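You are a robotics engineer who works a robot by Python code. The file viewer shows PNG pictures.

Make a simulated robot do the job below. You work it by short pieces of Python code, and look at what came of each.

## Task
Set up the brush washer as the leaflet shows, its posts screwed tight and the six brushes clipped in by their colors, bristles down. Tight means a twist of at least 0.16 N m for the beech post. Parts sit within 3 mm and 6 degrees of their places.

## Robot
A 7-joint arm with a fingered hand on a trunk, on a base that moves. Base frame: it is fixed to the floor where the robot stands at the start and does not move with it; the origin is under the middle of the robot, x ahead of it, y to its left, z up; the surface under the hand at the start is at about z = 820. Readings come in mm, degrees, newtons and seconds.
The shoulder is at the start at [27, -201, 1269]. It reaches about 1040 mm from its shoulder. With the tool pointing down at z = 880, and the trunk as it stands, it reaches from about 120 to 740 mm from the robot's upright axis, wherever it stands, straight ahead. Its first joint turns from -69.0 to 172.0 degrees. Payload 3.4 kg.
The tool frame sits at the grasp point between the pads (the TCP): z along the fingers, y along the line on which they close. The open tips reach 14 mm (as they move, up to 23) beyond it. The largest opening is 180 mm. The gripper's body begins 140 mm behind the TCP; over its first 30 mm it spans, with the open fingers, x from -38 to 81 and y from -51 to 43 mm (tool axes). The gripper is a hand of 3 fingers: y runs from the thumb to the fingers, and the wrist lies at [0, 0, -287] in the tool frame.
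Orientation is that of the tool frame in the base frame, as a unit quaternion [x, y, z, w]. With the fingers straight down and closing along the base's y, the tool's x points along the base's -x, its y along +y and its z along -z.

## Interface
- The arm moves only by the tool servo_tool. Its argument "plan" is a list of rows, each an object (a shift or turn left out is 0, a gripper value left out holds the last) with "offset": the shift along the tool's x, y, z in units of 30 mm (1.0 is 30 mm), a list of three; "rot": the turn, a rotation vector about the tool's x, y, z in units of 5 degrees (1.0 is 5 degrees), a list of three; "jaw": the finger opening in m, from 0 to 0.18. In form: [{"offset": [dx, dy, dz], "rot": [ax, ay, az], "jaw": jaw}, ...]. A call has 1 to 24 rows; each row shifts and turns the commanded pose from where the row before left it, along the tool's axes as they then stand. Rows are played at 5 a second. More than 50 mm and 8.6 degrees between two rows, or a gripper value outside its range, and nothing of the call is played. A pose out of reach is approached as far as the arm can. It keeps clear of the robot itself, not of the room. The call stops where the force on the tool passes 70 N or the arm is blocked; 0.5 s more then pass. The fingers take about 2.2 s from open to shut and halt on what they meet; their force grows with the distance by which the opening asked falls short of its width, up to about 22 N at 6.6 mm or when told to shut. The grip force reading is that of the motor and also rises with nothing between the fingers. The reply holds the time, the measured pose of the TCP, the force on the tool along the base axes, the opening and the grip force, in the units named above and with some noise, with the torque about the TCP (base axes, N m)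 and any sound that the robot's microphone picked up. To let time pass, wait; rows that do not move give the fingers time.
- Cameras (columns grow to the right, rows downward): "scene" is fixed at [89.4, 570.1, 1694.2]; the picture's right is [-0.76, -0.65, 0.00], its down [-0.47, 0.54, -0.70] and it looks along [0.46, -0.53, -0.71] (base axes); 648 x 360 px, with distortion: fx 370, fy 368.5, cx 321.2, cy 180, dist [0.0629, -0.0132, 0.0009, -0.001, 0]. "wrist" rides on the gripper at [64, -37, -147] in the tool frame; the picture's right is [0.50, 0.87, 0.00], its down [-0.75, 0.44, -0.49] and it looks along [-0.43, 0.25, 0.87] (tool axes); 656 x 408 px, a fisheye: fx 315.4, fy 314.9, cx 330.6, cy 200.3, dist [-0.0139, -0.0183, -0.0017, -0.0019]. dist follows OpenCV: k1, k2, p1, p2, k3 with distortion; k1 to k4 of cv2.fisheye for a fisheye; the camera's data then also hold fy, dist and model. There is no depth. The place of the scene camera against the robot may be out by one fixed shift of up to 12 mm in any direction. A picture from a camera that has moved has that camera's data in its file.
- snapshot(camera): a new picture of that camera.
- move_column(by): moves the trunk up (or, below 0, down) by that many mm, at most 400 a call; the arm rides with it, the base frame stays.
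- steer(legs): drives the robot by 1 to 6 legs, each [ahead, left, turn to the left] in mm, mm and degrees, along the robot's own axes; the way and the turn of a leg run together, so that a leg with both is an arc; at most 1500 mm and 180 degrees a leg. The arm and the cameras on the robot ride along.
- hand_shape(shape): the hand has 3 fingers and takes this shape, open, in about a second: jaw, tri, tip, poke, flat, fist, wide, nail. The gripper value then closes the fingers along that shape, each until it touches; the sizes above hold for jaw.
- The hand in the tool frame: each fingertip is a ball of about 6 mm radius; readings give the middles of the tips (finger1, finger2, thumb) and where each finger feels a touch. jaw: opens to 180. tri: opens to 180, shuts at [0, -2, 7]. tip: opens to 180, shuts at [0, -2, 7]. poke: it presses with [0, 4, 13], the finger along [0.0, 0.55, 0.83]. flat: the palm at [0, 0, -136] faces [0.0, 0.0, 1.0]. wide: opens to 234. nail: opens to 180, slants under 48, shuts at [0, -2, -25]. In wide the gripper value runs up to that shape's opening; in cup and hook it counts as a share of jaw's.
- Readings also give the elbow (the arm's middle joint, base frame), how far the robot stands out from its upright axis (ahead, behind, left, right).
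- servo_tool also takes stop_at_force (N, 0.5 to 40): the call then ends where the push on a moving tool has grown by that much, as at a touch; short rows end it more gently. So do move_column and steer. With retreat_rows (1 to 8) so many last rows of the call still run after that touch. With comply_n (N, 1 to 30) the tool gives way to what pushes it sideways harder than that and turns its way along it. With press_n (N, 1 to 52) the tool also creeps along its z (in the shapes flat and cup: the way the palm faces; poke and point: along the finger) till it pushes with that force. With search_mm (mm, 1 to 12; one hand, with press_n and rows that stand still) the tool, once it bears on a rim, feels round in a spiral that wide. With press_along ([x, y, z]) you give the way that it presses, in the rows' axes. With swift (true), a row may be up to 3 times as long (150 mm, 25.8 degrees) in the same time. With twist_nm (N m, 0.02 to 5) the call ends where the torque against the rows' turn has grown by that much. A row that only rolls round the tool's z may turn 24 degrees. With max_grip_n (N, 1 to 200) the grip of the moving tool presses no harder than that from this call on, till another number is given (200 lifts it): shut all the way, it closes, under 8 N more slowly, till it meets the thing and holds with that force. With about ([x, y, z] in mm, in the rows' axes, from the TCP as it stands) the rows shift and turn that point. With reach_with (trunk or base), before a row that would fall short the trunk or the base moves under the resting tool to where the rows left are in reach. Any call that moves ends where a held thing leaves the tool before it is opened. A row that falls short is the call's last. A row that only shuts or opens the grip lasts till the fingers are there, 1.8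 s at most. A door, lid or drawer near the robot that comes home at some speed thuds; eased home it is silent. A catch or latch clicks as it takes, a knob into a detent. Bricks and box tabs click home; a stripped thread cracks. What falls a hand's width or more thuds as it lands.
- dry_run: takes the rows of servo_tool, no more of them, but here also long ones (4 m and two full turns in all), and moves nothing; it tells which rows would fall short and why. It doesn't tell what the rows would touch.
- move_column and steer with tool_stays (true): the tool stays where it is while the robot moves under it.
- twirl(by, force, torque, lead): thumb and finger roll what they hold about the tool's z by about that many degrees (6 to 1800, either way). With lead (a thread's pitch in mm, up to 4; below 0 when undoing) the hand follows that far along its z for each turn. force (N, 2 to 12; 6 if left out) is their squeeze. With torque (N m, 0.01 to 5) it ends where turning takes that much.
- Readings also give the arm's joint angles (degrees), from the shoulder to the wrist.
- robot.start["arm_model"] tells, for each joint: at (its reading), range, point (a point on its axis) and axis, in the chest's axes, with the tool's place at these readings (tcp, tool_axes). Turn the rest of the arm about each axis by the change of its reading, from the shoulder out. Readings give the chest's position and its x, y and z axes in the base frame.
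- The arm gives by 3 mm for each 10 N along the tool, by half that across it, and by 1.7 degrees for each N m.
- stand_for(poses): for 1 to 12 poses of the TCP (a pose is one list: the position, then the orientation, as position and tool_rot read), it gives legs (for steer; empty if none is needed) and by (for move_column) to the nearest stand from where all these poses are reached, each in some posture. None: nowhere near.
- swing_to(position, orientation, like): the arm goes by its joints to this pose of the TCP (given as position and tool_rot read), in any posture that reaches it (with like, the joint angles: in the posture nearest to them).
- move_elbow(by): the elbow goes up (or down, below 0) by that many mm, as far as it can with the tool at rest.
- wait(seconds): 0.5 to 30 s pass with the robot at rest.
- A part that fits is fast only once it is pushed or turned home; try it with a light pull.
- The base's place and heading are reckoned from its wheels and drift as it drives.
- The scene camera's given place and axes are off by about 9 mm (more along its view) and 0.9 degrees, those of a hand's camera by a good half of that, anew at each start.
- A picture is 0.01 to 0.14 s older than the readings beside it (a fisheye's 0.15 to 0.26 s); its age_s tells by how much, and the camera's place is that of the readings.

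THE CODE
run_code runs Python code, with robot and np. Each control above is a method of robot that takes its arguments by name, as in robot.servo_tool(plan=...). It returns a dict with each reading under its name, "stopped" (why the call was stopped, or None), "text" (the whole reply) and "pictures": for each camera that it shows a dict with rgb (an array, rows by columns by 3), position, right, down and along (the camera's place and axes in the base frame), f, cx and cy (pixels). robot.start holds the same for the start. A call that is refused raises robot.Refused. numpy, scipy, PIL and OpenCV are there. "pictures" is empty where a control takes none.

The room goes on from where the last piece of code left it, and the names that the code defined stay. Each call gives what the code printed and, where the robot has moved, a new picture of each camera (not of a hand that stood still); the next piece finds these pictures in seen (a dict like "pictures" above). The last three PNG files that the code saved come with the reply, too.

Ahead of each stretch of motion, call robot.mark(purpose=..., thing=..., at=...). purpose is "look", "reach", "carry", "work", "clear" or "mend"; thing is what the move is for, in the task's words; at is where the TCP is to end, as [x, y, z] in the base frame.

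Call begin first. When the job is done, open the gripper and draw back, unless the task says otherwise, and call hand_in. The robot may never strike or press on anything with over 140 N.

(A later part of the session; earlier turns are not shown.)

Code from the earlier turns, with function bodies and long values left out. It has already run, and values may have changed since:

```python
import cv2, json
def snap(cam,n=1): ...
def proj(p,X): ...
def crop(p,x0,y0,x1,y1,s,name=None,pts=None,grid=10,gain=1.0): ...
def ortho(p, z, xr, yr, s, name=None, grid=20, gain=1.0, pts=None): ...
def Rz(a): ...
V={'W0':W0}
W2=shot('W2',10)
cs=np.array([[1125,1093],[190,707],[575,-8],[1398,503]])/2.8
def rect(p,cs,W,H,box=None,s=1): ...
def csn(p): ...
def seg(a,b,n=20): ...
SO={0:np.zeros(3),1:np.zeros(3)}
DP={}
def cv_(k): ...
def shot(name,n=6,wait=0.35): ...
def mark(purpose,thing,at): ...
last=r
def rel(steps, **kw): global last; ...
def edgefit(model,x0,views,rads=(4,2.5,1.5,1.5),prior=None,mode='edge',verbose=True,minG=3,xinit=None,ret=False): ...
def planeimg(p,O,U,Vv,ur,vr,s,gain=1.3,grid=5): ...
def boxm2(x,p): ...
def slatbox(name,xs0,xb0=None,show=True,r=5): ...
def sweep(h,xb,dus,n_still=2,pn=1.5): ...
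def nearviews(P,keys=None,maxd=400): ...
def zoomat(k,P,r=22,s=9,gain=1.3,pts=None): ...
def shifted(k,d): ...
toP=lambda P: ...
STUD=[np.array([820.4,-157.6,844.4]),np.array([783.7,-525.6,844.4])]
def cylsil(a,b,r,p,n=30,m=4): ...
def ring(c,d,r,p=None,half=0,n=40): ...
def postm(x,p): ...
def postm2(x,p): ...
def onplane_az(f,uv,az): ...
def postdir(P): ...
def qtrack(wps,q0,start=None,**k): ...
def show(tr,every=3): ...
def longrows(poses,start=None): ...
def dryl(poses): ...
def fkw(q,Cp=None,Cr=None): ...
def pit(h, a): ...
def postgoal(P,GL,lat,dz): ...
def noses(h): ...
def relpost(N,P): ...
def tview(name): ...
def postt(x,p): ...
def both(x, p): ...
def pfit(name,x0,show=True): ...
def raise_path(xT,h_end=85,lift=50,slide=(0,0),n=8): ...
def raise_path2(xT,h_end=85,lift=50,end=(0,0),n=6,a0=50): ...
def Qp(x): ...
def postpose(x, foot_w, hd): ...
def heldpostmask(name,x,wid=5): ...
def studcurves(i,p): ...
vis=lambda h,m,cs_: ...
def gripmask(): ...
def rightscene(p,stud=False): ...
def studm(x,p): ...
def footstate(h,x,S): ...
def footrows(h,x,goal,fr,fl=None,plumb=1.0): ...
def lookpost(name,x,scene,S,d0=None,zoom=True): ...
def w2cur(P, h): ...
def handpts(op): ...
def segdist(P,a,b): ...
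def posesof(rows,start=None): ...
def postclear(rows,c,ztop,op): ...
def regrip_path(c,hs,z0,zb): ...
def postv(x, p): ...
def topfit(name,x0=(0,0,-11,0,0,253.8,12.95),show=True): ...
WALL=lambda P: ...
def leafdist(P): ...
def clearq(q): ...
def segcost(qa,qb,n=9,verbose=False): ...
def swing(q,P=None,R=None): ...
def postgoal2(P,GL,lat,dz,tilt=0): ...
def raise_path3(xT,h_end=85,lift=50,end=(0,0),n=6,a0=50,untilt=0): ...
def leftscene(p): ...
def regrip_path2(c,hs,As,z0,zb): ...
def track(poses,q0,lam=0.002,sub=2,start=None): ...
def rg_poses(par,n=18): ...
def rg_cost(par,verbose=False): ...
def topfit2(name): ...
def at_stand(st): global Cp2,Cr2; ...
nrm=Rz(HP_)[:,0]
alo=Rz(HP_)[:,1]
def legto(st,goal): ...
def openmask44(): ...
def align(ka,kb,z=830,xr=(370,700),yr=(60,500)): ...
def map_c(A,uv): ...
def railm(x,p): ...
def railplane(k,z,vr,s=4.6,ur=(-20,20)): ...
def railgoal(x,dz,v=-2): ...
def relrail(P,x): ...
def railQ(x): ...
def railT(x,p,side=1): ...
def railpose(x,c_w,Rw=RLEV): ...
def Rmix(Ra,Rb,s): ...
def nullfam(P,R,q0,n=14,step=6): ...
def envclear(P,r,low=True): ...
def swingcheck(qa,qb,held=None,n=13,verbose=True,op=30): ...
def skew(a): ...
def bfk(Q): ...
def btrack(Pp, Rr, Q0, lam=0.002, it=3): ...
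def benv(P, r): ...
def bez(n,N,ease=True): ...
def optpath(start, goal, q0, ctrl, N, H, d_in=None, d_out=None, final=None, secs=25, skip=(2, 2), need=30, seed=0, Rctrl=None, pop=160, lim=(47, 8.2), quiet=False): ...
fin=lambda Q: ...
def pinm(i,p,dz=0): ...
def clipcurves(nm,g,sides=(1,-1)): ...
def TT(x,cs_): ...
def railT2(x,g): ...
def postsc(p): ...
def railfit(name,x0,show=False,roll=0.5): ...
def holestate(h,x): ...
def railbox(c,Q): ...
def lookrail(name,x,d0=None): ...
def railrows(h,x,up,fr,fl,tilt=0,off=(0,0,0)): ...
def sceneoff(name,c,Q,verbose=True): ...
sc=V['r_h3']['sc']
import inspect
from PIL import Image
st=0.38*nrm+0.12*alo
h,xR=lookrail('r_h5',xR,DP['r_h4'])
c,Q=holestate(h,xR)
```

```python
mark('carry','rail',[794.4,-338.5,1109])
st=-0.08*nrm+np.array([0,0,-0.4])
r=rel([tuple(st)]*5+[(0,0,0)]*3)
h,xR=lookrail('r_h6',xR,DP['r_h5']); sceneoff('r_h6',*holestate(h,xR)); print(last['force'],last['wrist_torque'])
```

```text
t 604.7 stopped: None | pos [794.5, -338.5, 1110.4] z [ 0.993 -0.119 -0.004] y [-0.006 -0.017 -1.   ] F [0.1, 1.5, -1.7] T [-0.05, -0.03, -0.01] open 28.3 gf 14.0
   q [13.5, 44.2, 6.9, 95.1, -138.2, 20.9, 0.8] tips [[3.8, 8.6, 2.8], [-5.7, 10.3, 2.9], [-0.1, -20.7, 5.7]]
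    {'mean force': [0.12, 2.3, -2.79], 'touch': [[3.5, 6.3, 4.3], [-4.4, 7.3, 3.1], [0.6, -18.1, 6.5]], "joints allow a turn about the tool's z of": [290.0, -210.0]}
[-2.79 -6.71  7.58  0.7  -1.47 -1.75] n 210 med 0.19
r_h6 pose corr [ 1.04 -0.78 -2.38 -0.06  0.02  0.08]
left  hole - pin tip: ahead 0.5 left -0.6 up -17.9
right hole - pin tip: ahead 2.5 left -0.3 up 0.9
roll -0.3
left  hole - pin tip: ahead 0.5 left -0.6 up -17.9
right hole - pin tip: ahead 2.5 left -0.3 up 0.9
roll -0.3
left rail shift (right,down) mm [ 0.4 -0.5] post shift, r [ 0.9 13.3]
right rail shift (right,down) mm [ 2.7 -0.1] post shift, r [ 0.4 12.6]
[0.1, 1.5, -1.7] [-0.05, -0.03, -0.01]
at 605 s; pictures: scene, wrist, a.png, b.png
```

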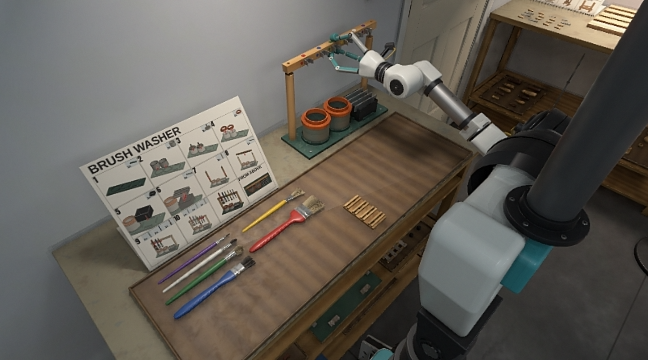

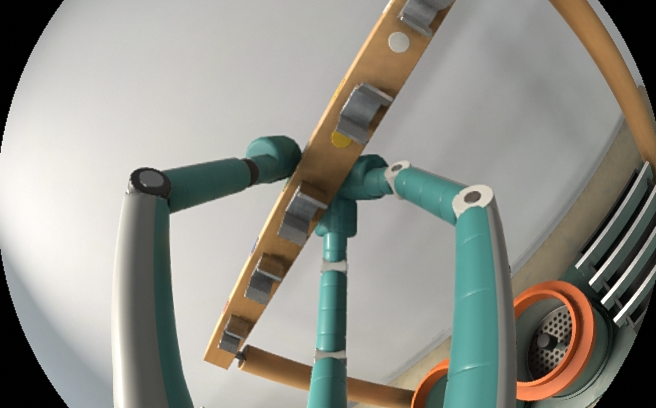

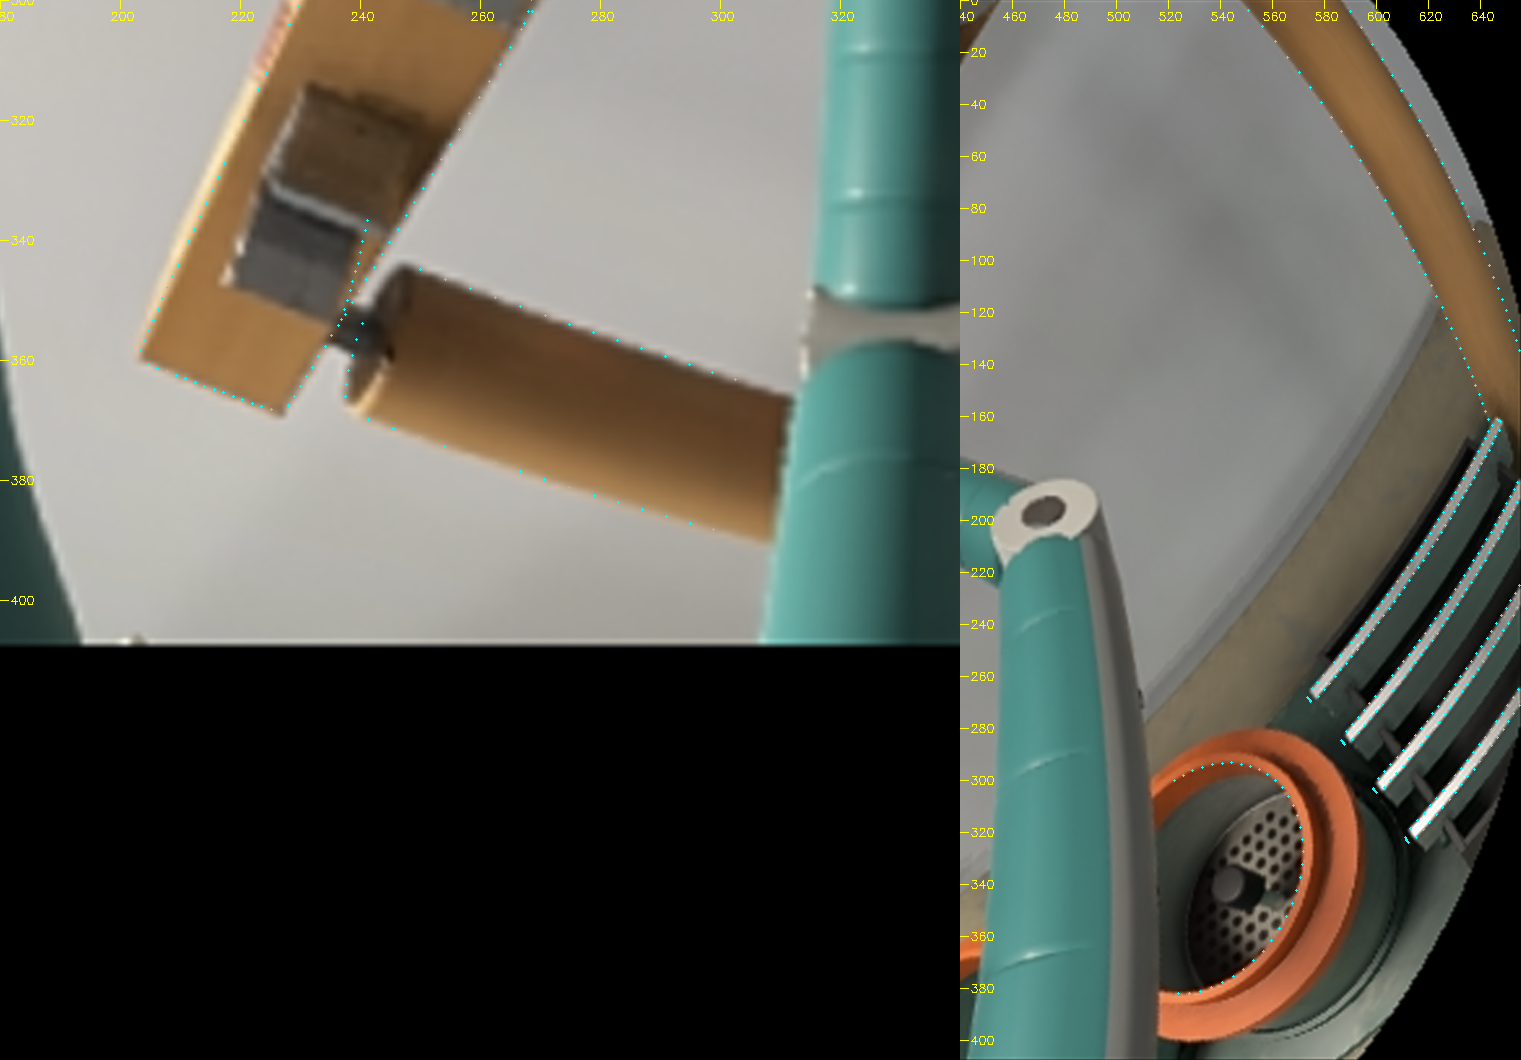

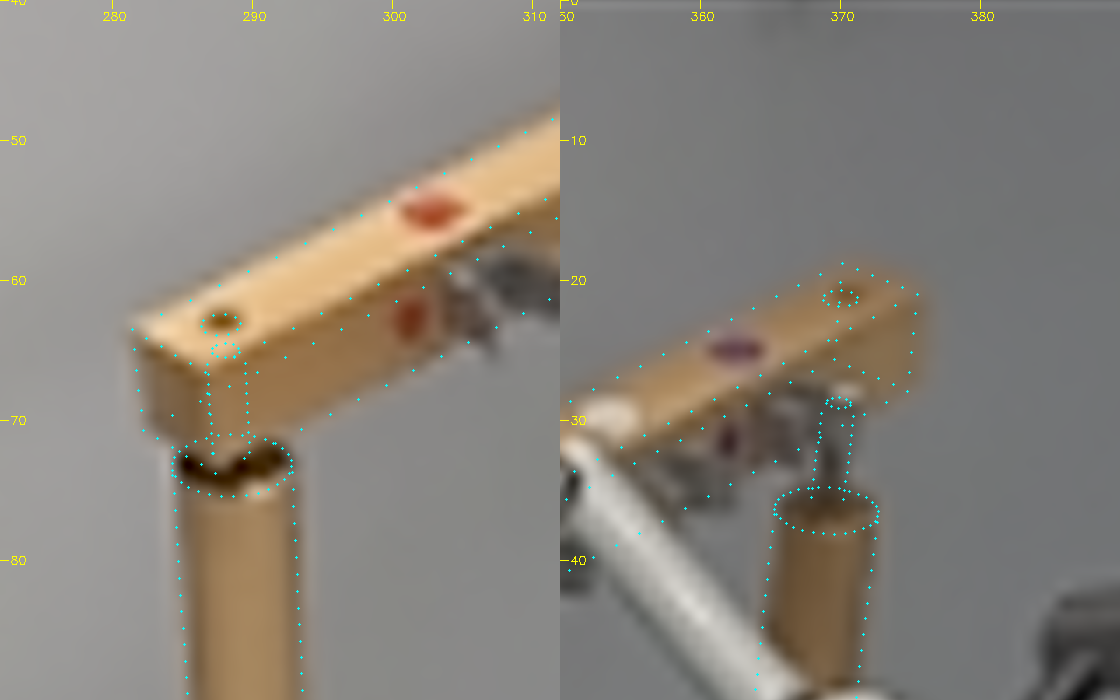

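```python
mark('carry','rail',[794.4,-338.3,1107.5])
st=0.05*alo+np.array([0,0,-0.5])
r=rel([tuple(st)]*6+[(0,0,0)]*3)
h,xR=lookrail('r_h7',xR,DP['r_h6']); sceneoff('r_h7',*holestate(h,xR)); print(last['force'],last['wrist_torque'])
```

```text
t 606.8 stopped: None | pos [794.7, -336.9, 1107.7] z [ 0.993 -0.12  -0.005] y [-0.007 -0.018 -1.   ] F [0.7, -2.3, -0.5] T [0.02, 0.0, 0.0] open 28.3 gf 13.7
   q [13.4, 43.6, 7.0, 95.0, -138.6, 20.8, 0.7] tips [[3.8, 8.6, 2.8], [-5.1, 9.2, 3.8], [0.8, -22.5, 6.9]]
    {'mean force': [1.11, -1.45, -1.08], 'touch': [[2.3, 7.4, 4.2], [-4.1, 7.2, 4.2], [0.2, -18.1, 6.3]], "joints allow a turn about the tool's z of": [290.0, -210.0]}
[-3.39 -6.28  7.89  0.46 -1.84 -1.39] n 109 med 0.56
r_h7 pose corr [ 0.22 -0.14 -0.1   0.1   0.   -0.36]
left  hole - pin tip: ahead 1.3 left 1.7 up -18.0
right hole - pin tip: ahead 2.7 left 1.9 up -3.6
roll -0.0
left  hole - pin tip: ahead 1.3 left 1.7 up -18.0
right hole - pin tip: ahead 2.7 left 1.9 up -3.6
roll -0.0
left rail shift (right,down) mm [ 2.1 -4.7] post shift, r [ 0.7 13.4]
right rail shift (right,down) mm [2.4 6.3] post shift, r [ 0.4 12.6]
[0.7, -2.3, -0.5] [0.02, 0.0, 0.0]
at 607 s; pictures: scene, wrist, a.png, b.png
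```

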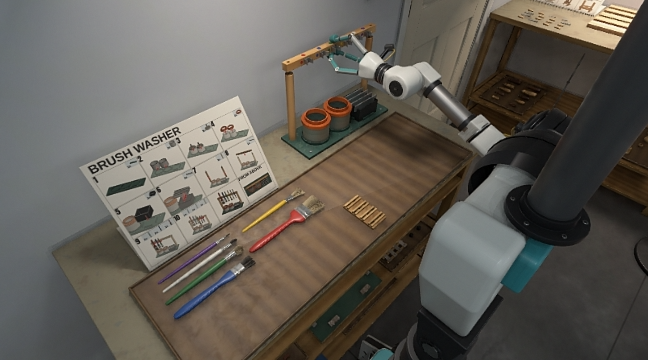

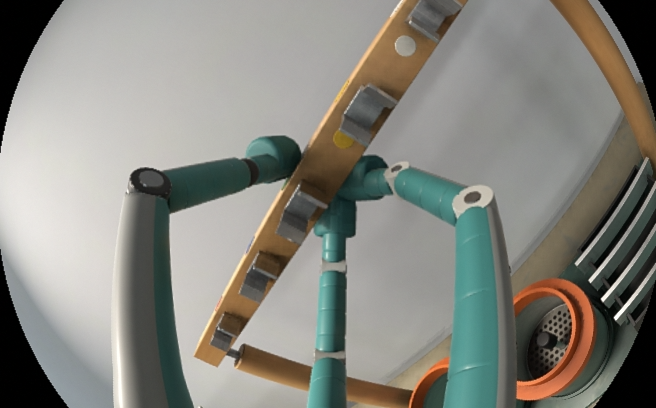

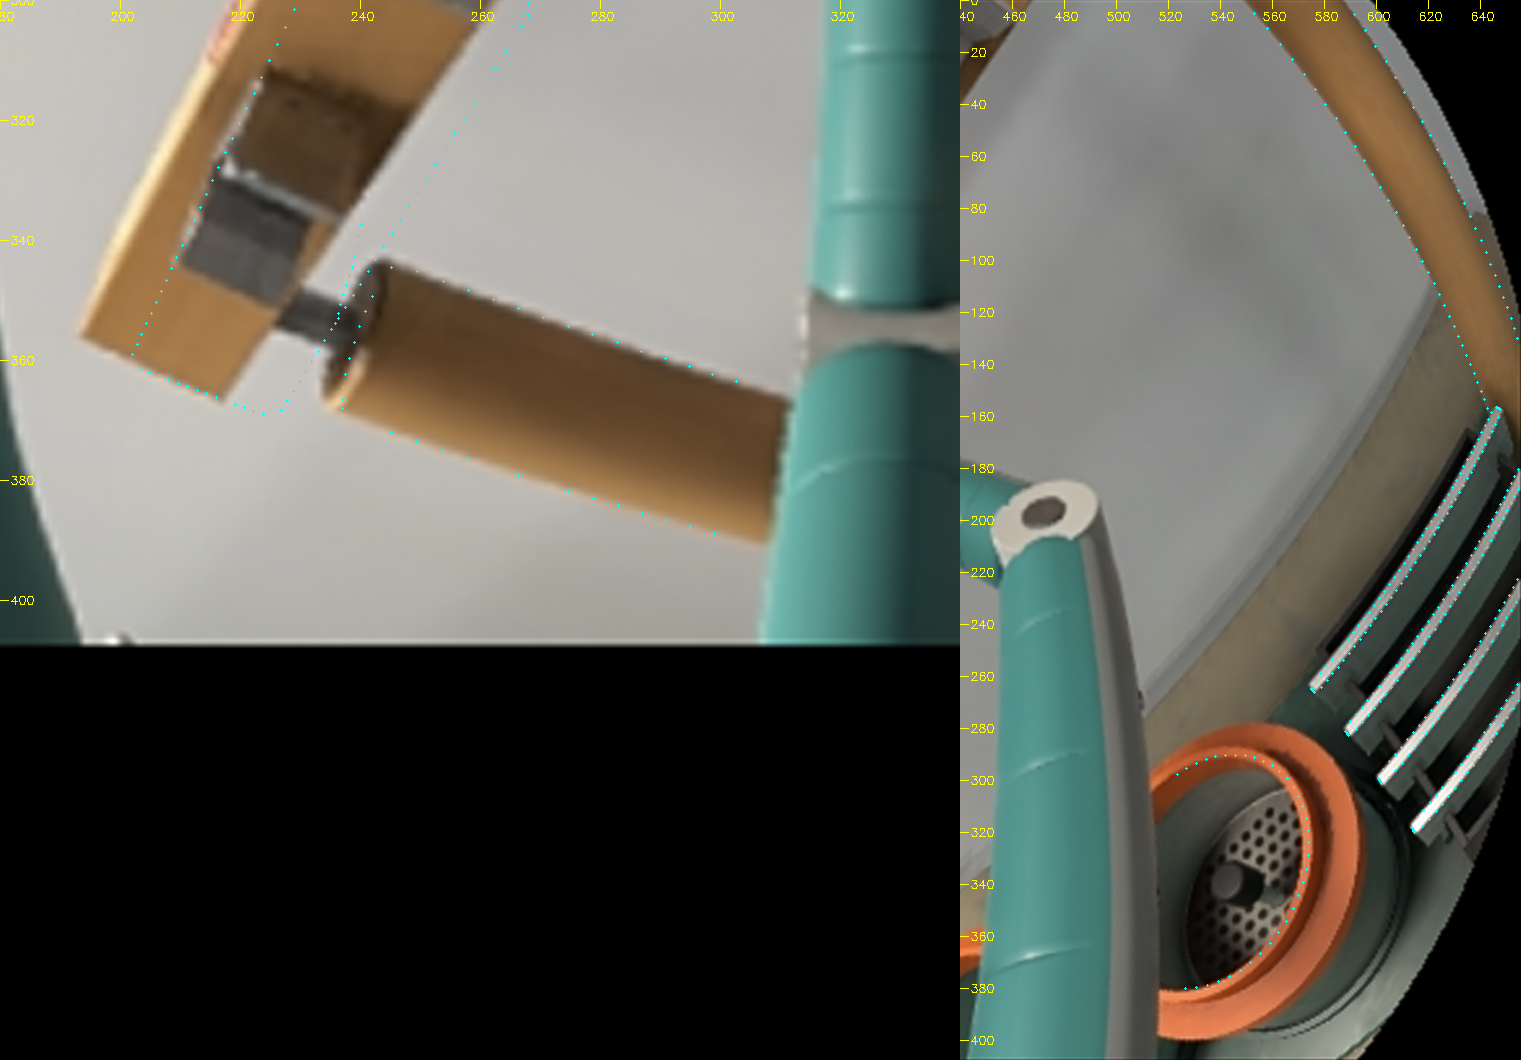

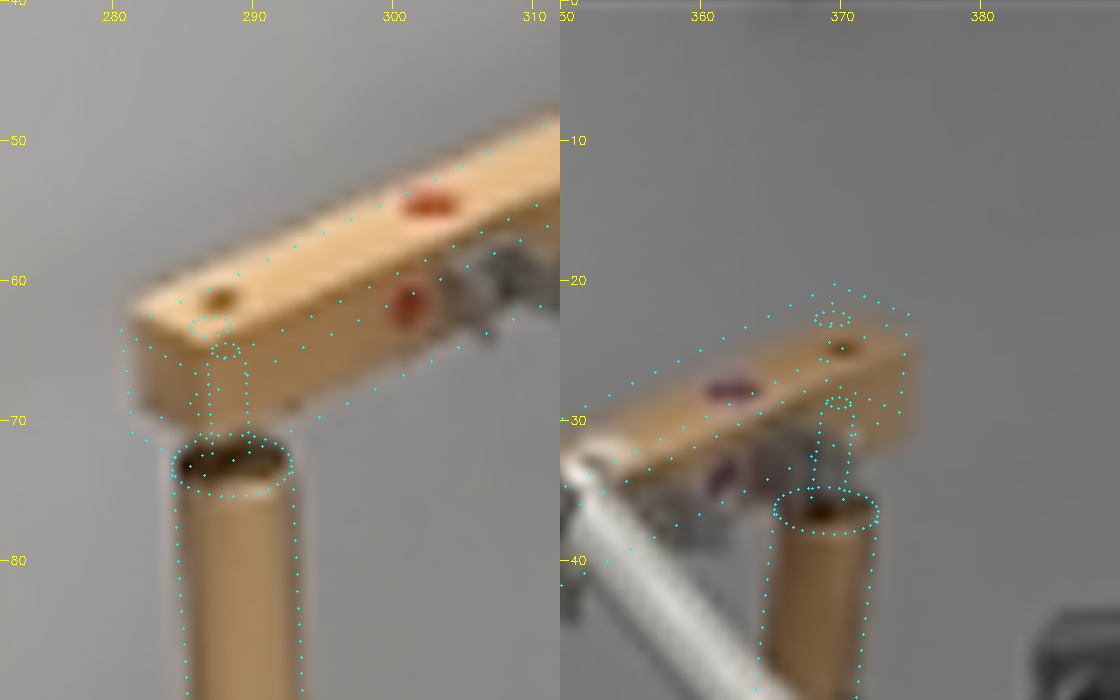

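```python
mark('carry','rail',[794.4,-337.3,1091])
steps=[tuple(-0.1*nrm-0.12*alo+np.array([0,0,-d])) for d in (2,3,3)]+[(0,0,-3),(0,0,-2.5),(0,0,-2),(0,0,-1.5),(0,0,-1),(0,0,-1)]
r=rel(steps,stop_at_force=5)
xg=xR.copy()
for k in (3,4,5):
    pass
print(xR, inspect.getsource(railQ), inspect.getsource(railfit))
```

```text
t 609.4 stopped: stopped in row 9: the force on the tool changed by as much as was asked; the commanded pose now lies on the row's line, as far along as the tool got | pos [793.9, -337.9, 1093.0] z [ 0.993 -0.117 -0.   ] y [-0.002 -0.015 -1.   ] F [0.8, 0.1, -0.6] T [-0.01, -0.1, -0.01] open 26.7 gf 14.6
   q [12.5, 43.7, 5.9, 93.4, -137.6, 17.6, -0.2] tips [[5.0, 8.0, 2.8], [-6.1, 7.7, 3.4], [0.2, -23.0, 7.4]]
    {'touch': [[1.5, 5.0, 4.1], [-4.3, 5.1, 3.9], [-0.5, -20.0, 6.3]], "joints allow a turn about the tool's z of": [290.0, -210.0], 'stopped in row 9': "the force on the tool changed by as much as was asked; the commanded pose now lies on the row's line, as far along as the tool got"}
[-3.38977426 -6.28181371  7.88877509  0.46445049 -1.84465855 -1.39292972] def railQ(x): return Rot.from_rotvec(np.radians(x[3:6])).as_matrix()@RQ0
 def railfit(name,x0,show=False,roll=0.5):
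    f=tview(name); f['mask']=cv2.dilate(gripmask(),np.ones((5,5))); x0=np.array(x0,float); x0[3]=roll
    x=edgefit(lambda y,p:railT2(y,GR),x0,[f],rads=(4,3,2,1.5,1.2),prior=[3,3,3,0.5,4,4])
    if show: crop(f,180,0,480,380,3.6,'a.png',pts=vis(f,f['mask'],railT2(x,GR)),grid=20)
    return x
at 609 s; pictures: scene, wrist
```

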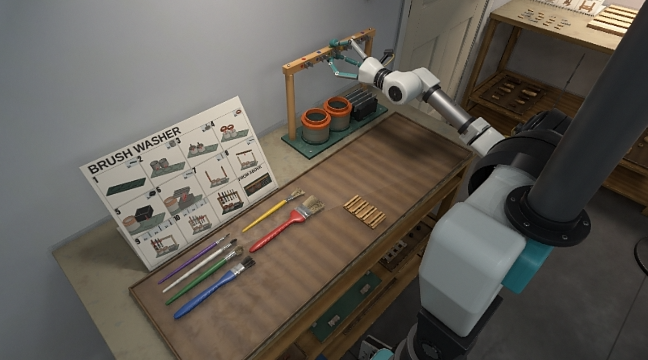

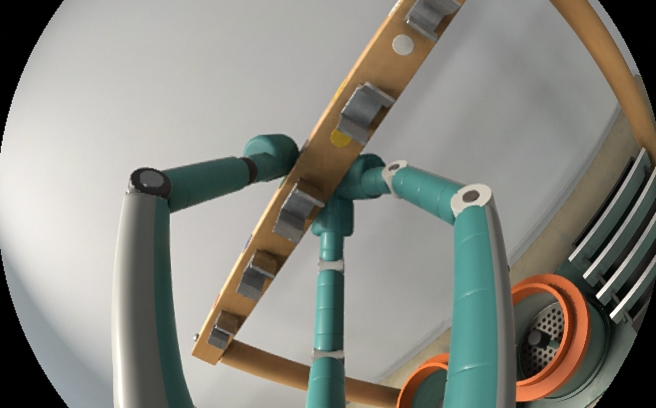

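```python
shot('r_h8',8,wait=0.45); V['r_h8']['mask']=gripmask()
x0=xR.copy(); x0[5]=1.2
x=railfit('r_h8',x0); x=railfit('r_h8',x)
h,xR=lookrail('r_h8',x,DP['r_h7']); sceneoff('r_h8',*holestate(h,xR)); print(last['force'],last['wrist_torque'])
```

```text
[-2.64 -8.52  7.85  0.57 -1.67  1.18] n 213 med 0.2
[-2.84 -8.55  7.77  0.63 -1.61  1.17] n 216 med 0.21
[-2.76 -8.57  7.69  0.62 -1.6   1.17] n 215 med 0.2
r_h8 pose corr [ 0.92 -0.87 -0.65 -0.07  0.04 -0.32]
left  hole - pin tip: ahead 1.1 left 1.4 up -23.5
right hole - pin tip: ahead 1.5 left 1.3 up -25.0
roll -0.6
left  hole - pin tip: ahead 1.1 left 1.4 up -23.5
right hole - pin tip: ahead 1.5 left 1.3 up -25.0
roll -0.6
left rail shift (right,down) mm [1.7 1.7] post shift, r [ 0.8 13.4]
right rail shift (right,down) mm [1.5 1.9] post shift, r [ 0.3 12.8]
[0.8, 0.1, -0.6] [-0.01, -0.1, -0.01]
at 609 s; pictures: a.png, b.png
```

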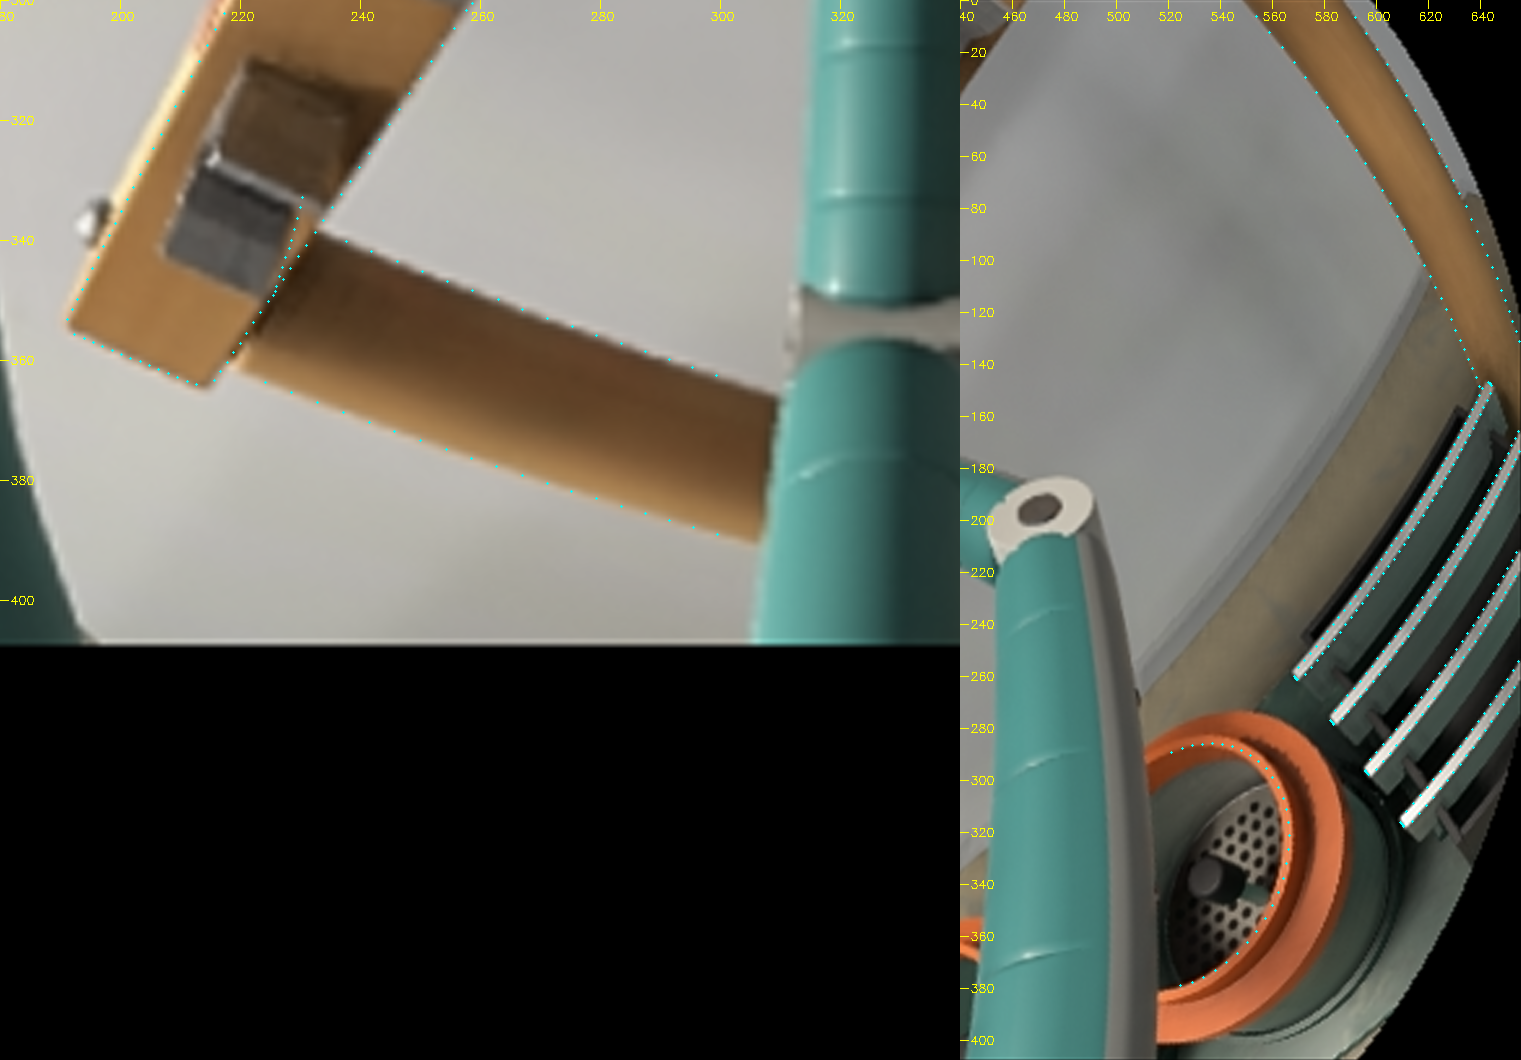

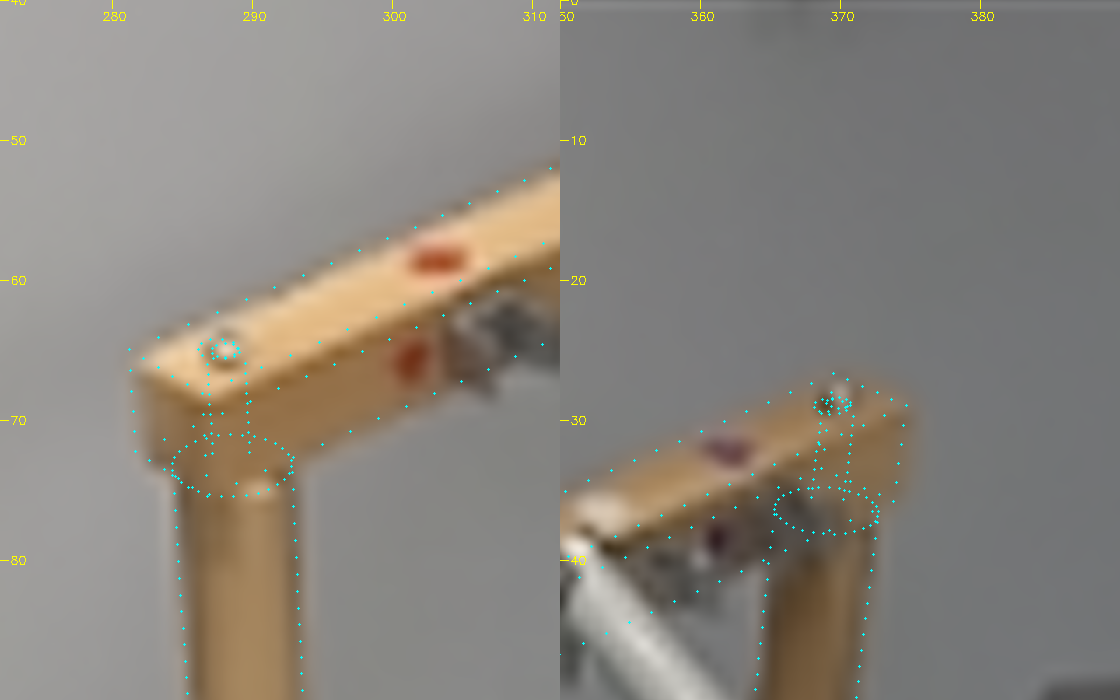

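```python
print(cs)
print([k for k in V.keys()])
rect(W2,cs,420,297,(0,0,420,297),3.4)
```

```text
[[401.78571429 390.35714286]
 [ 67.85714286 252.5       ]
 [205.35714286  -2.85714286]
 [499.28571429 179.64285714]]
['W0', 'W1', 'W2', 'W3', 'W4', 'cupA_g', 'cupA_h', 'cupA_s', 'cupB_h', 'cupB_s', 'sieveA_a', 'sieveA_g', 'sieveA_g2', 'sieveA_g3', 'sieveA_h', 'sieveA_s', 'sieveB_a', 'sieveB_g', 'sieveB_h', 'sieveB_s', 'colA_a', 'colA_g', 'colA_g2', 'colA_g3', 'colA_g4', 'colA_h', 'colA_s', 'colA_h2', 'colA_s2', 'colA_s3', 'colB_a', 'colB_g', 'colB_g2', 'colB_h', 'colB_h2', 'colB_h3', 'colB_s', 'box_a', 'box_g', 'box_h', 'box_h2', 'box_s', 'box_s2', 'box_r', 'sl0_a', 'sl0_b', 'sl0_g', 'sl0_c', 'sl0_d', 'sl0_h', 'sl0_h2', 'sl0_h3', 'sl0_s', 'sl0_r', 'pre2', 'sl1_a', 'sl1_b', 'sl1_g', 'sl1_c', 'sl1_h', 'sl1_h2', 'sl1_h3', 'sl1_s', 'sl1_s2', 'sl1_s3', 'sl1_s4', 'sl1_r', 'sl1_m', 'sl1_m2', 'sl1_r2', 'sl2_b', 'sl2_b2', 'sl2_g', 'sl2_c', 'sl2_d', 'sl2_h', 'sl2_h2', 'sl2_h3', 'sl2_h4', 'sl2_s', 'sl2_r', 'sl3_b', 'sl3_b2', 'sl3_g', 'sl3_c', 'sl3_c2', 'sl3_g3', 'sl3_c3', 'sl3_d', 'sl3_h', 'sl3_h2', 'sl3_h3', 'sl3_s', 'sl3_r', 'pB_a', 'pB_b', 'pB_g', 'pB_r', 'pB_g2', 'pB_g3', 'pB_l', 'pB_u', 'pB_h', 'pB_h2', 'pB_h3', 'pB_s', 'pB_t', 'pB_t2', 'pB_w1', 'pB_w2', 'pA_b', 'pA_b2', 'pA_g', 'pA_g2', 'pA_u', 'pA_h', 'pA_h2', 'pA_s', 'pA_t', 'pA_t2', 'pA_w1', 'pA_w2', 'pA_w3', 'pA_w4', 'r_a2', 'r_a3', 'r_b', 'r_g', 'r_l', 'r_h', 'r_h1', 'r_h2', 'r_h3', 'r_h4', 'r_h5', 'r_h6', 'r_h7', 'r_h8']
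at 609 s; pictures: none, as the robot has not moved
```

```python
def sv(a,n): Image.fromarray(np.clip(a,0,255).astype(np.uint8)).save(n)
sv(rect(W2,cs,420,297,(0,0,420,297),3.4),'a.png')
sv(rect(W2,cs,420,297,(0,190,420,297),3.8),'b.png')
ims=[cv2.resize(np.array(V[k]['rgb']).astype(np.uint8),(820,510),interpolation=cv2.INTER_CUBIC) for k in ('pB_a','r_a2','r_a3','r_b')]
sv(np.vstack([np.hstack(ims[:2]),np.hstack(ims[2:])]),'c.png')
```

```text
at 609 s; pictures: a.png, b.png, c.png
```

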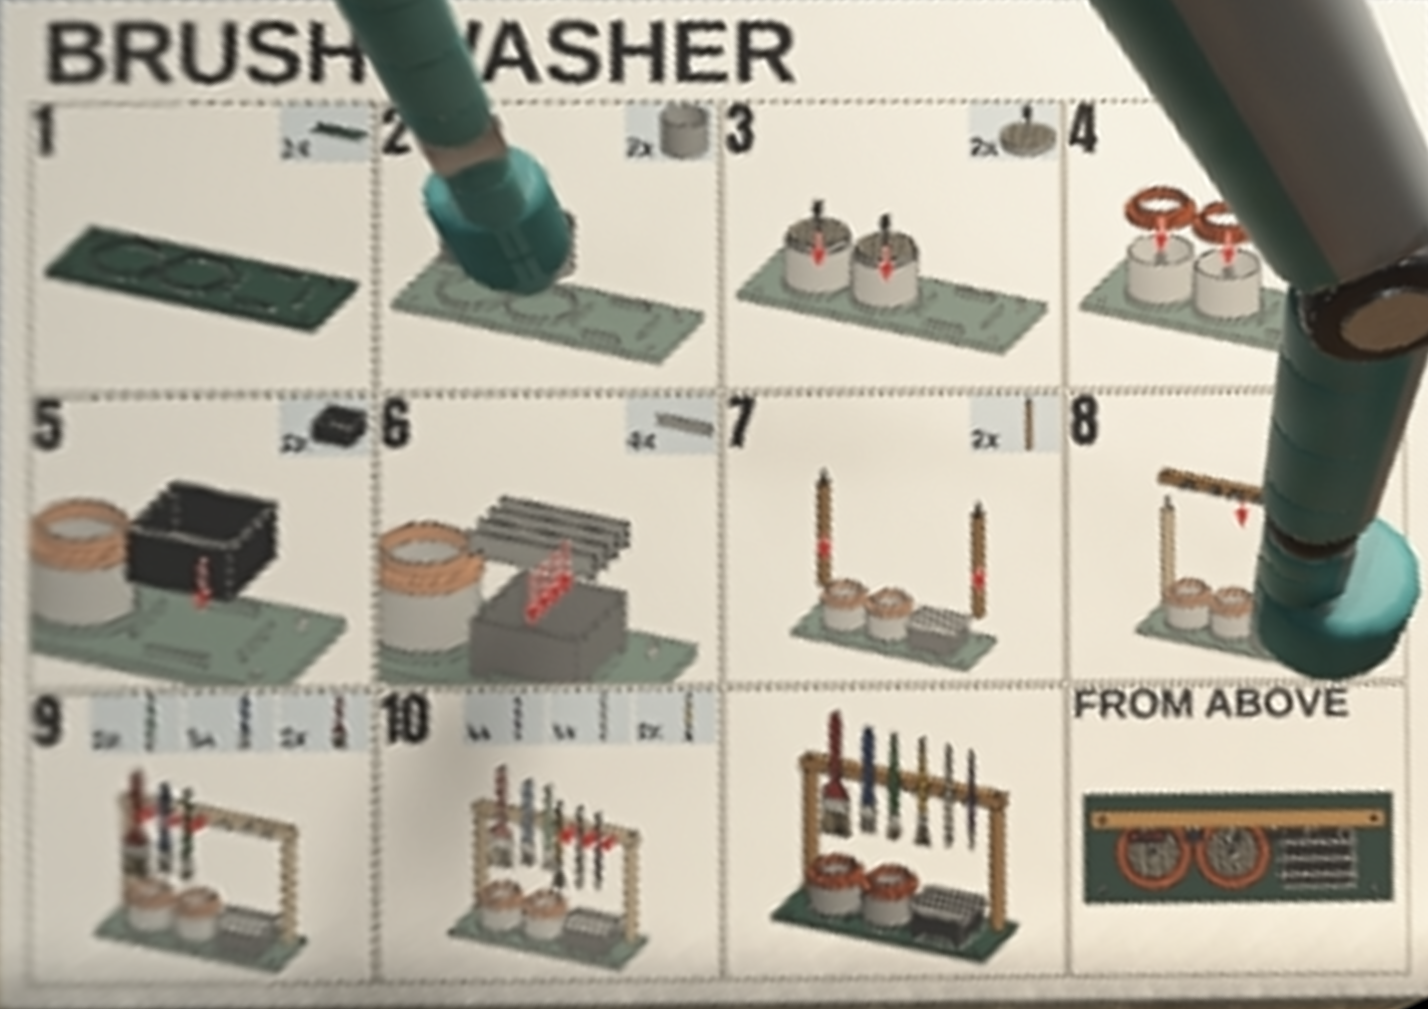

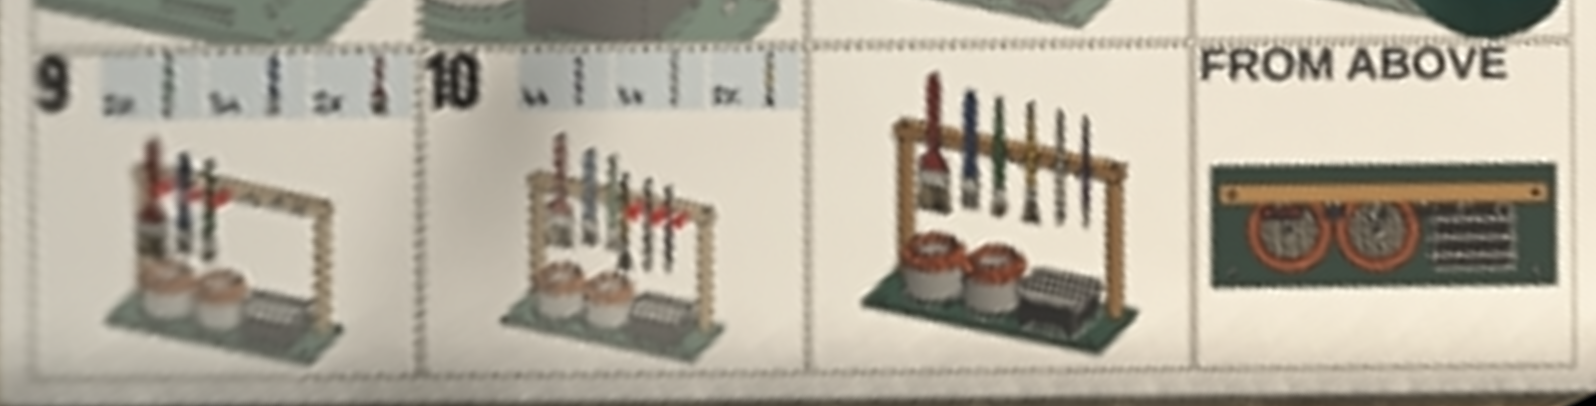

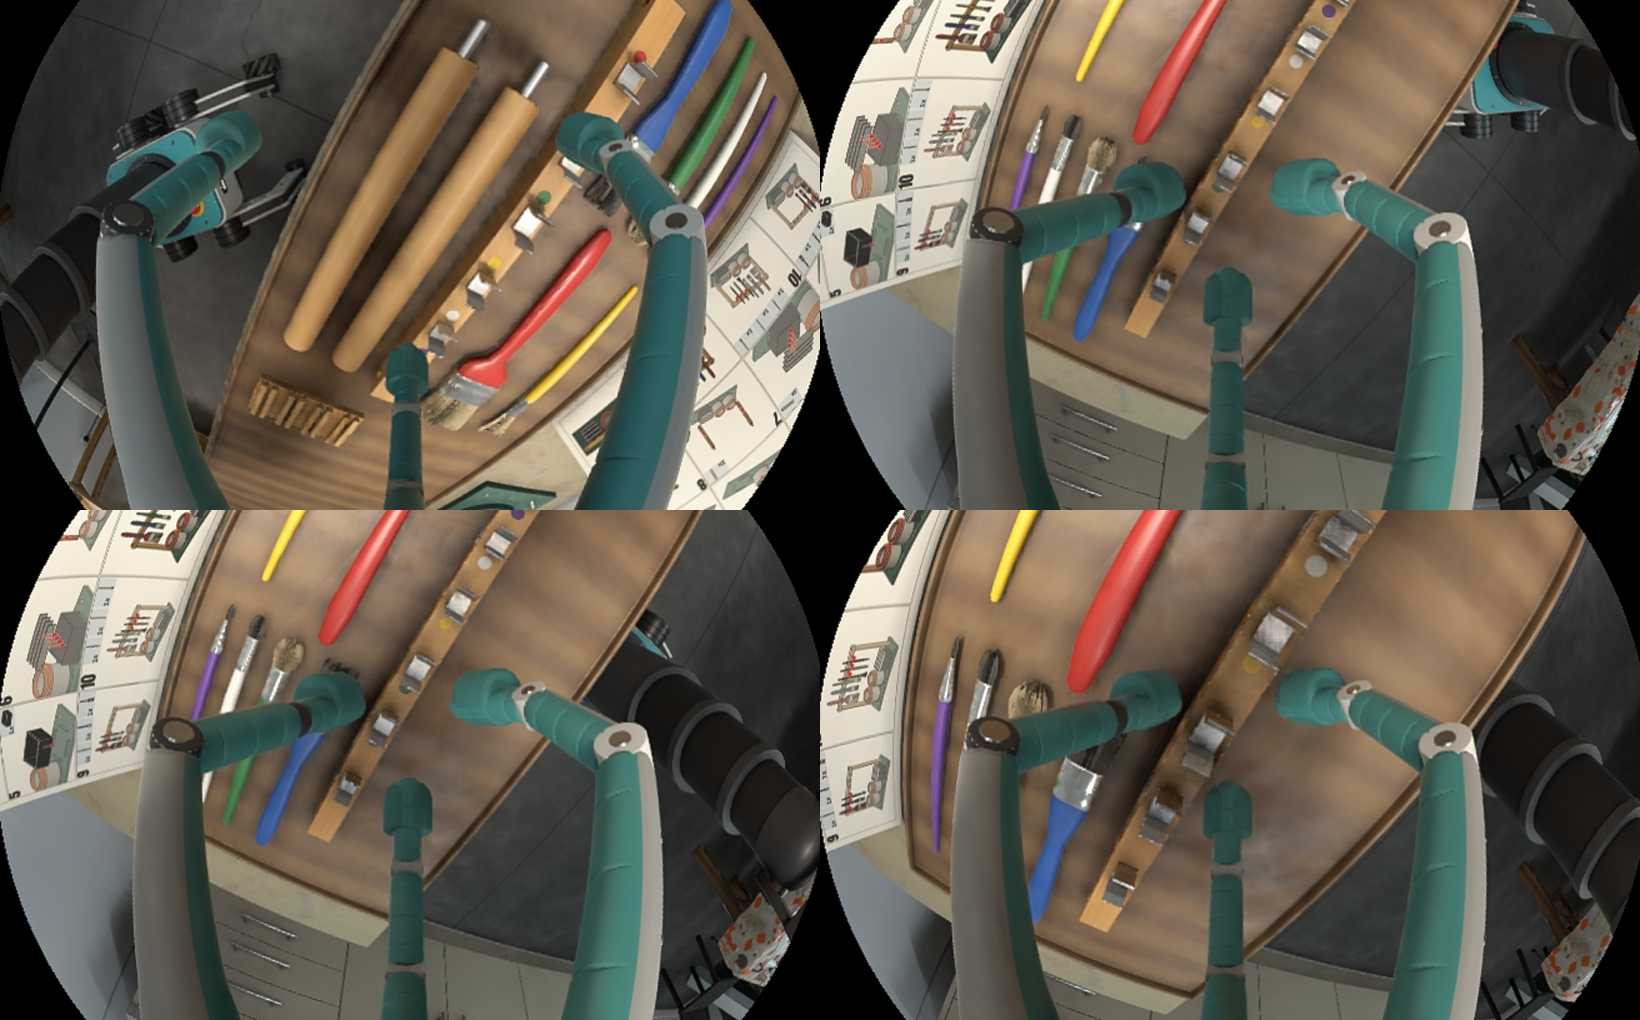

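```python
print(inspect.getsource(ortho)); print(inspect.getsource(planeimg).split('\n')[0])
ims=[]
for k in ('pB_a','pB_l','pA_b','r_a3','r_l'):
    h=cv_(k); im=planeimg(h,(0,0,832),(0,-1,0),(1,0,0),(-490,20),(530,700),2.9,grid=20); ims.append(im); print(k,h['position'].round(0))
sv(np.vstack(ims[:3]),'a.png'); 
sc=csn(snap('scene',16)); SCN0=sc
ims.append(planeimg(sc,(0,0,832),(0,-1,0),(1,0,0),(-490,20),(530,700),2.9,grid=20))
sv(np.vstack(ims[3:]),'b.png')
```

```text
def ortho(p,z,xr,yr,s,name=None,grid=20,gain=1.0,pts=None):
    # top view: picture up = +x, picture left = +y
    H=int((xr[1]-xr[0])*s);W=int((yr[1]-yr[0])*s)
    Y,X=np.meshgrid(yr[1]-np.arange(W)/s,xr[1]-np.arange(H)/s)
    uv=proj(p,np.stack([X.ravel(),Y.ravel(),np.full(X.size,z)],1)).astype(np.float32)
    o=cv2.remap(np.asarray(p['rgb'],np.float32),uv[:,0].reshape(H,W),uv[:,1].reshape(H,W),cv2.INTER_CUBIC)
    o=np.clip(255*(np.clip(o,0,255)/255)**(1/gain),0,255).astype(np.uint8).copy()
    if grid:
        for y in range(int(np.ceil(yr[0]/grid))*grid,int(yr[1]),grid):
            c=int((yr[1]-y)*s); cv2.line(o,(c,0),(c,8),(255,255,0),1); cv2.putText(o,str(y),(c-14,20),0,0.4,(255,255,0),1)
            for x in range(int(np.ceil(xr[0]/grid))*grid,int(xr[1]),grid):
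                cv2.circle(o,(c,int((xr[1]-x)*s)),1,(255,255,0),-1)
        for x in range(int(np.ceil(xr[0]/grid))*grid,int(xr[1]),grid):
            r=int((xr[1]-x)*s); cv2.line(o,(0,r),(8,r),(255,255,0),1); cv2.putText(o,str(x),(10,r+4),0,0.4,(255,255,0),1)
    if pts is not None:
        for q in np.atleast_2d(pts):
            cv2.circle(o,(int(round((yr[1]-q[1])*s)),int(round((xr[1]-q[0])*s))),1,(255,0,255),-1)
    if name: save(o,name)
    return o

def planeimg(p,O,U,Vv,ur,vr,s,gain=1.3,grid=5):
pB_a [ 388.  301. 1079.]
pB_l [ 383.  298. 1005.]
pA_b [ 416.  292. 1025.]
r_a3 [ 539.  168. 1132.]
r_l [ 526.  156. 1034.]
at 609 s; pictures: a.png, b.png
```

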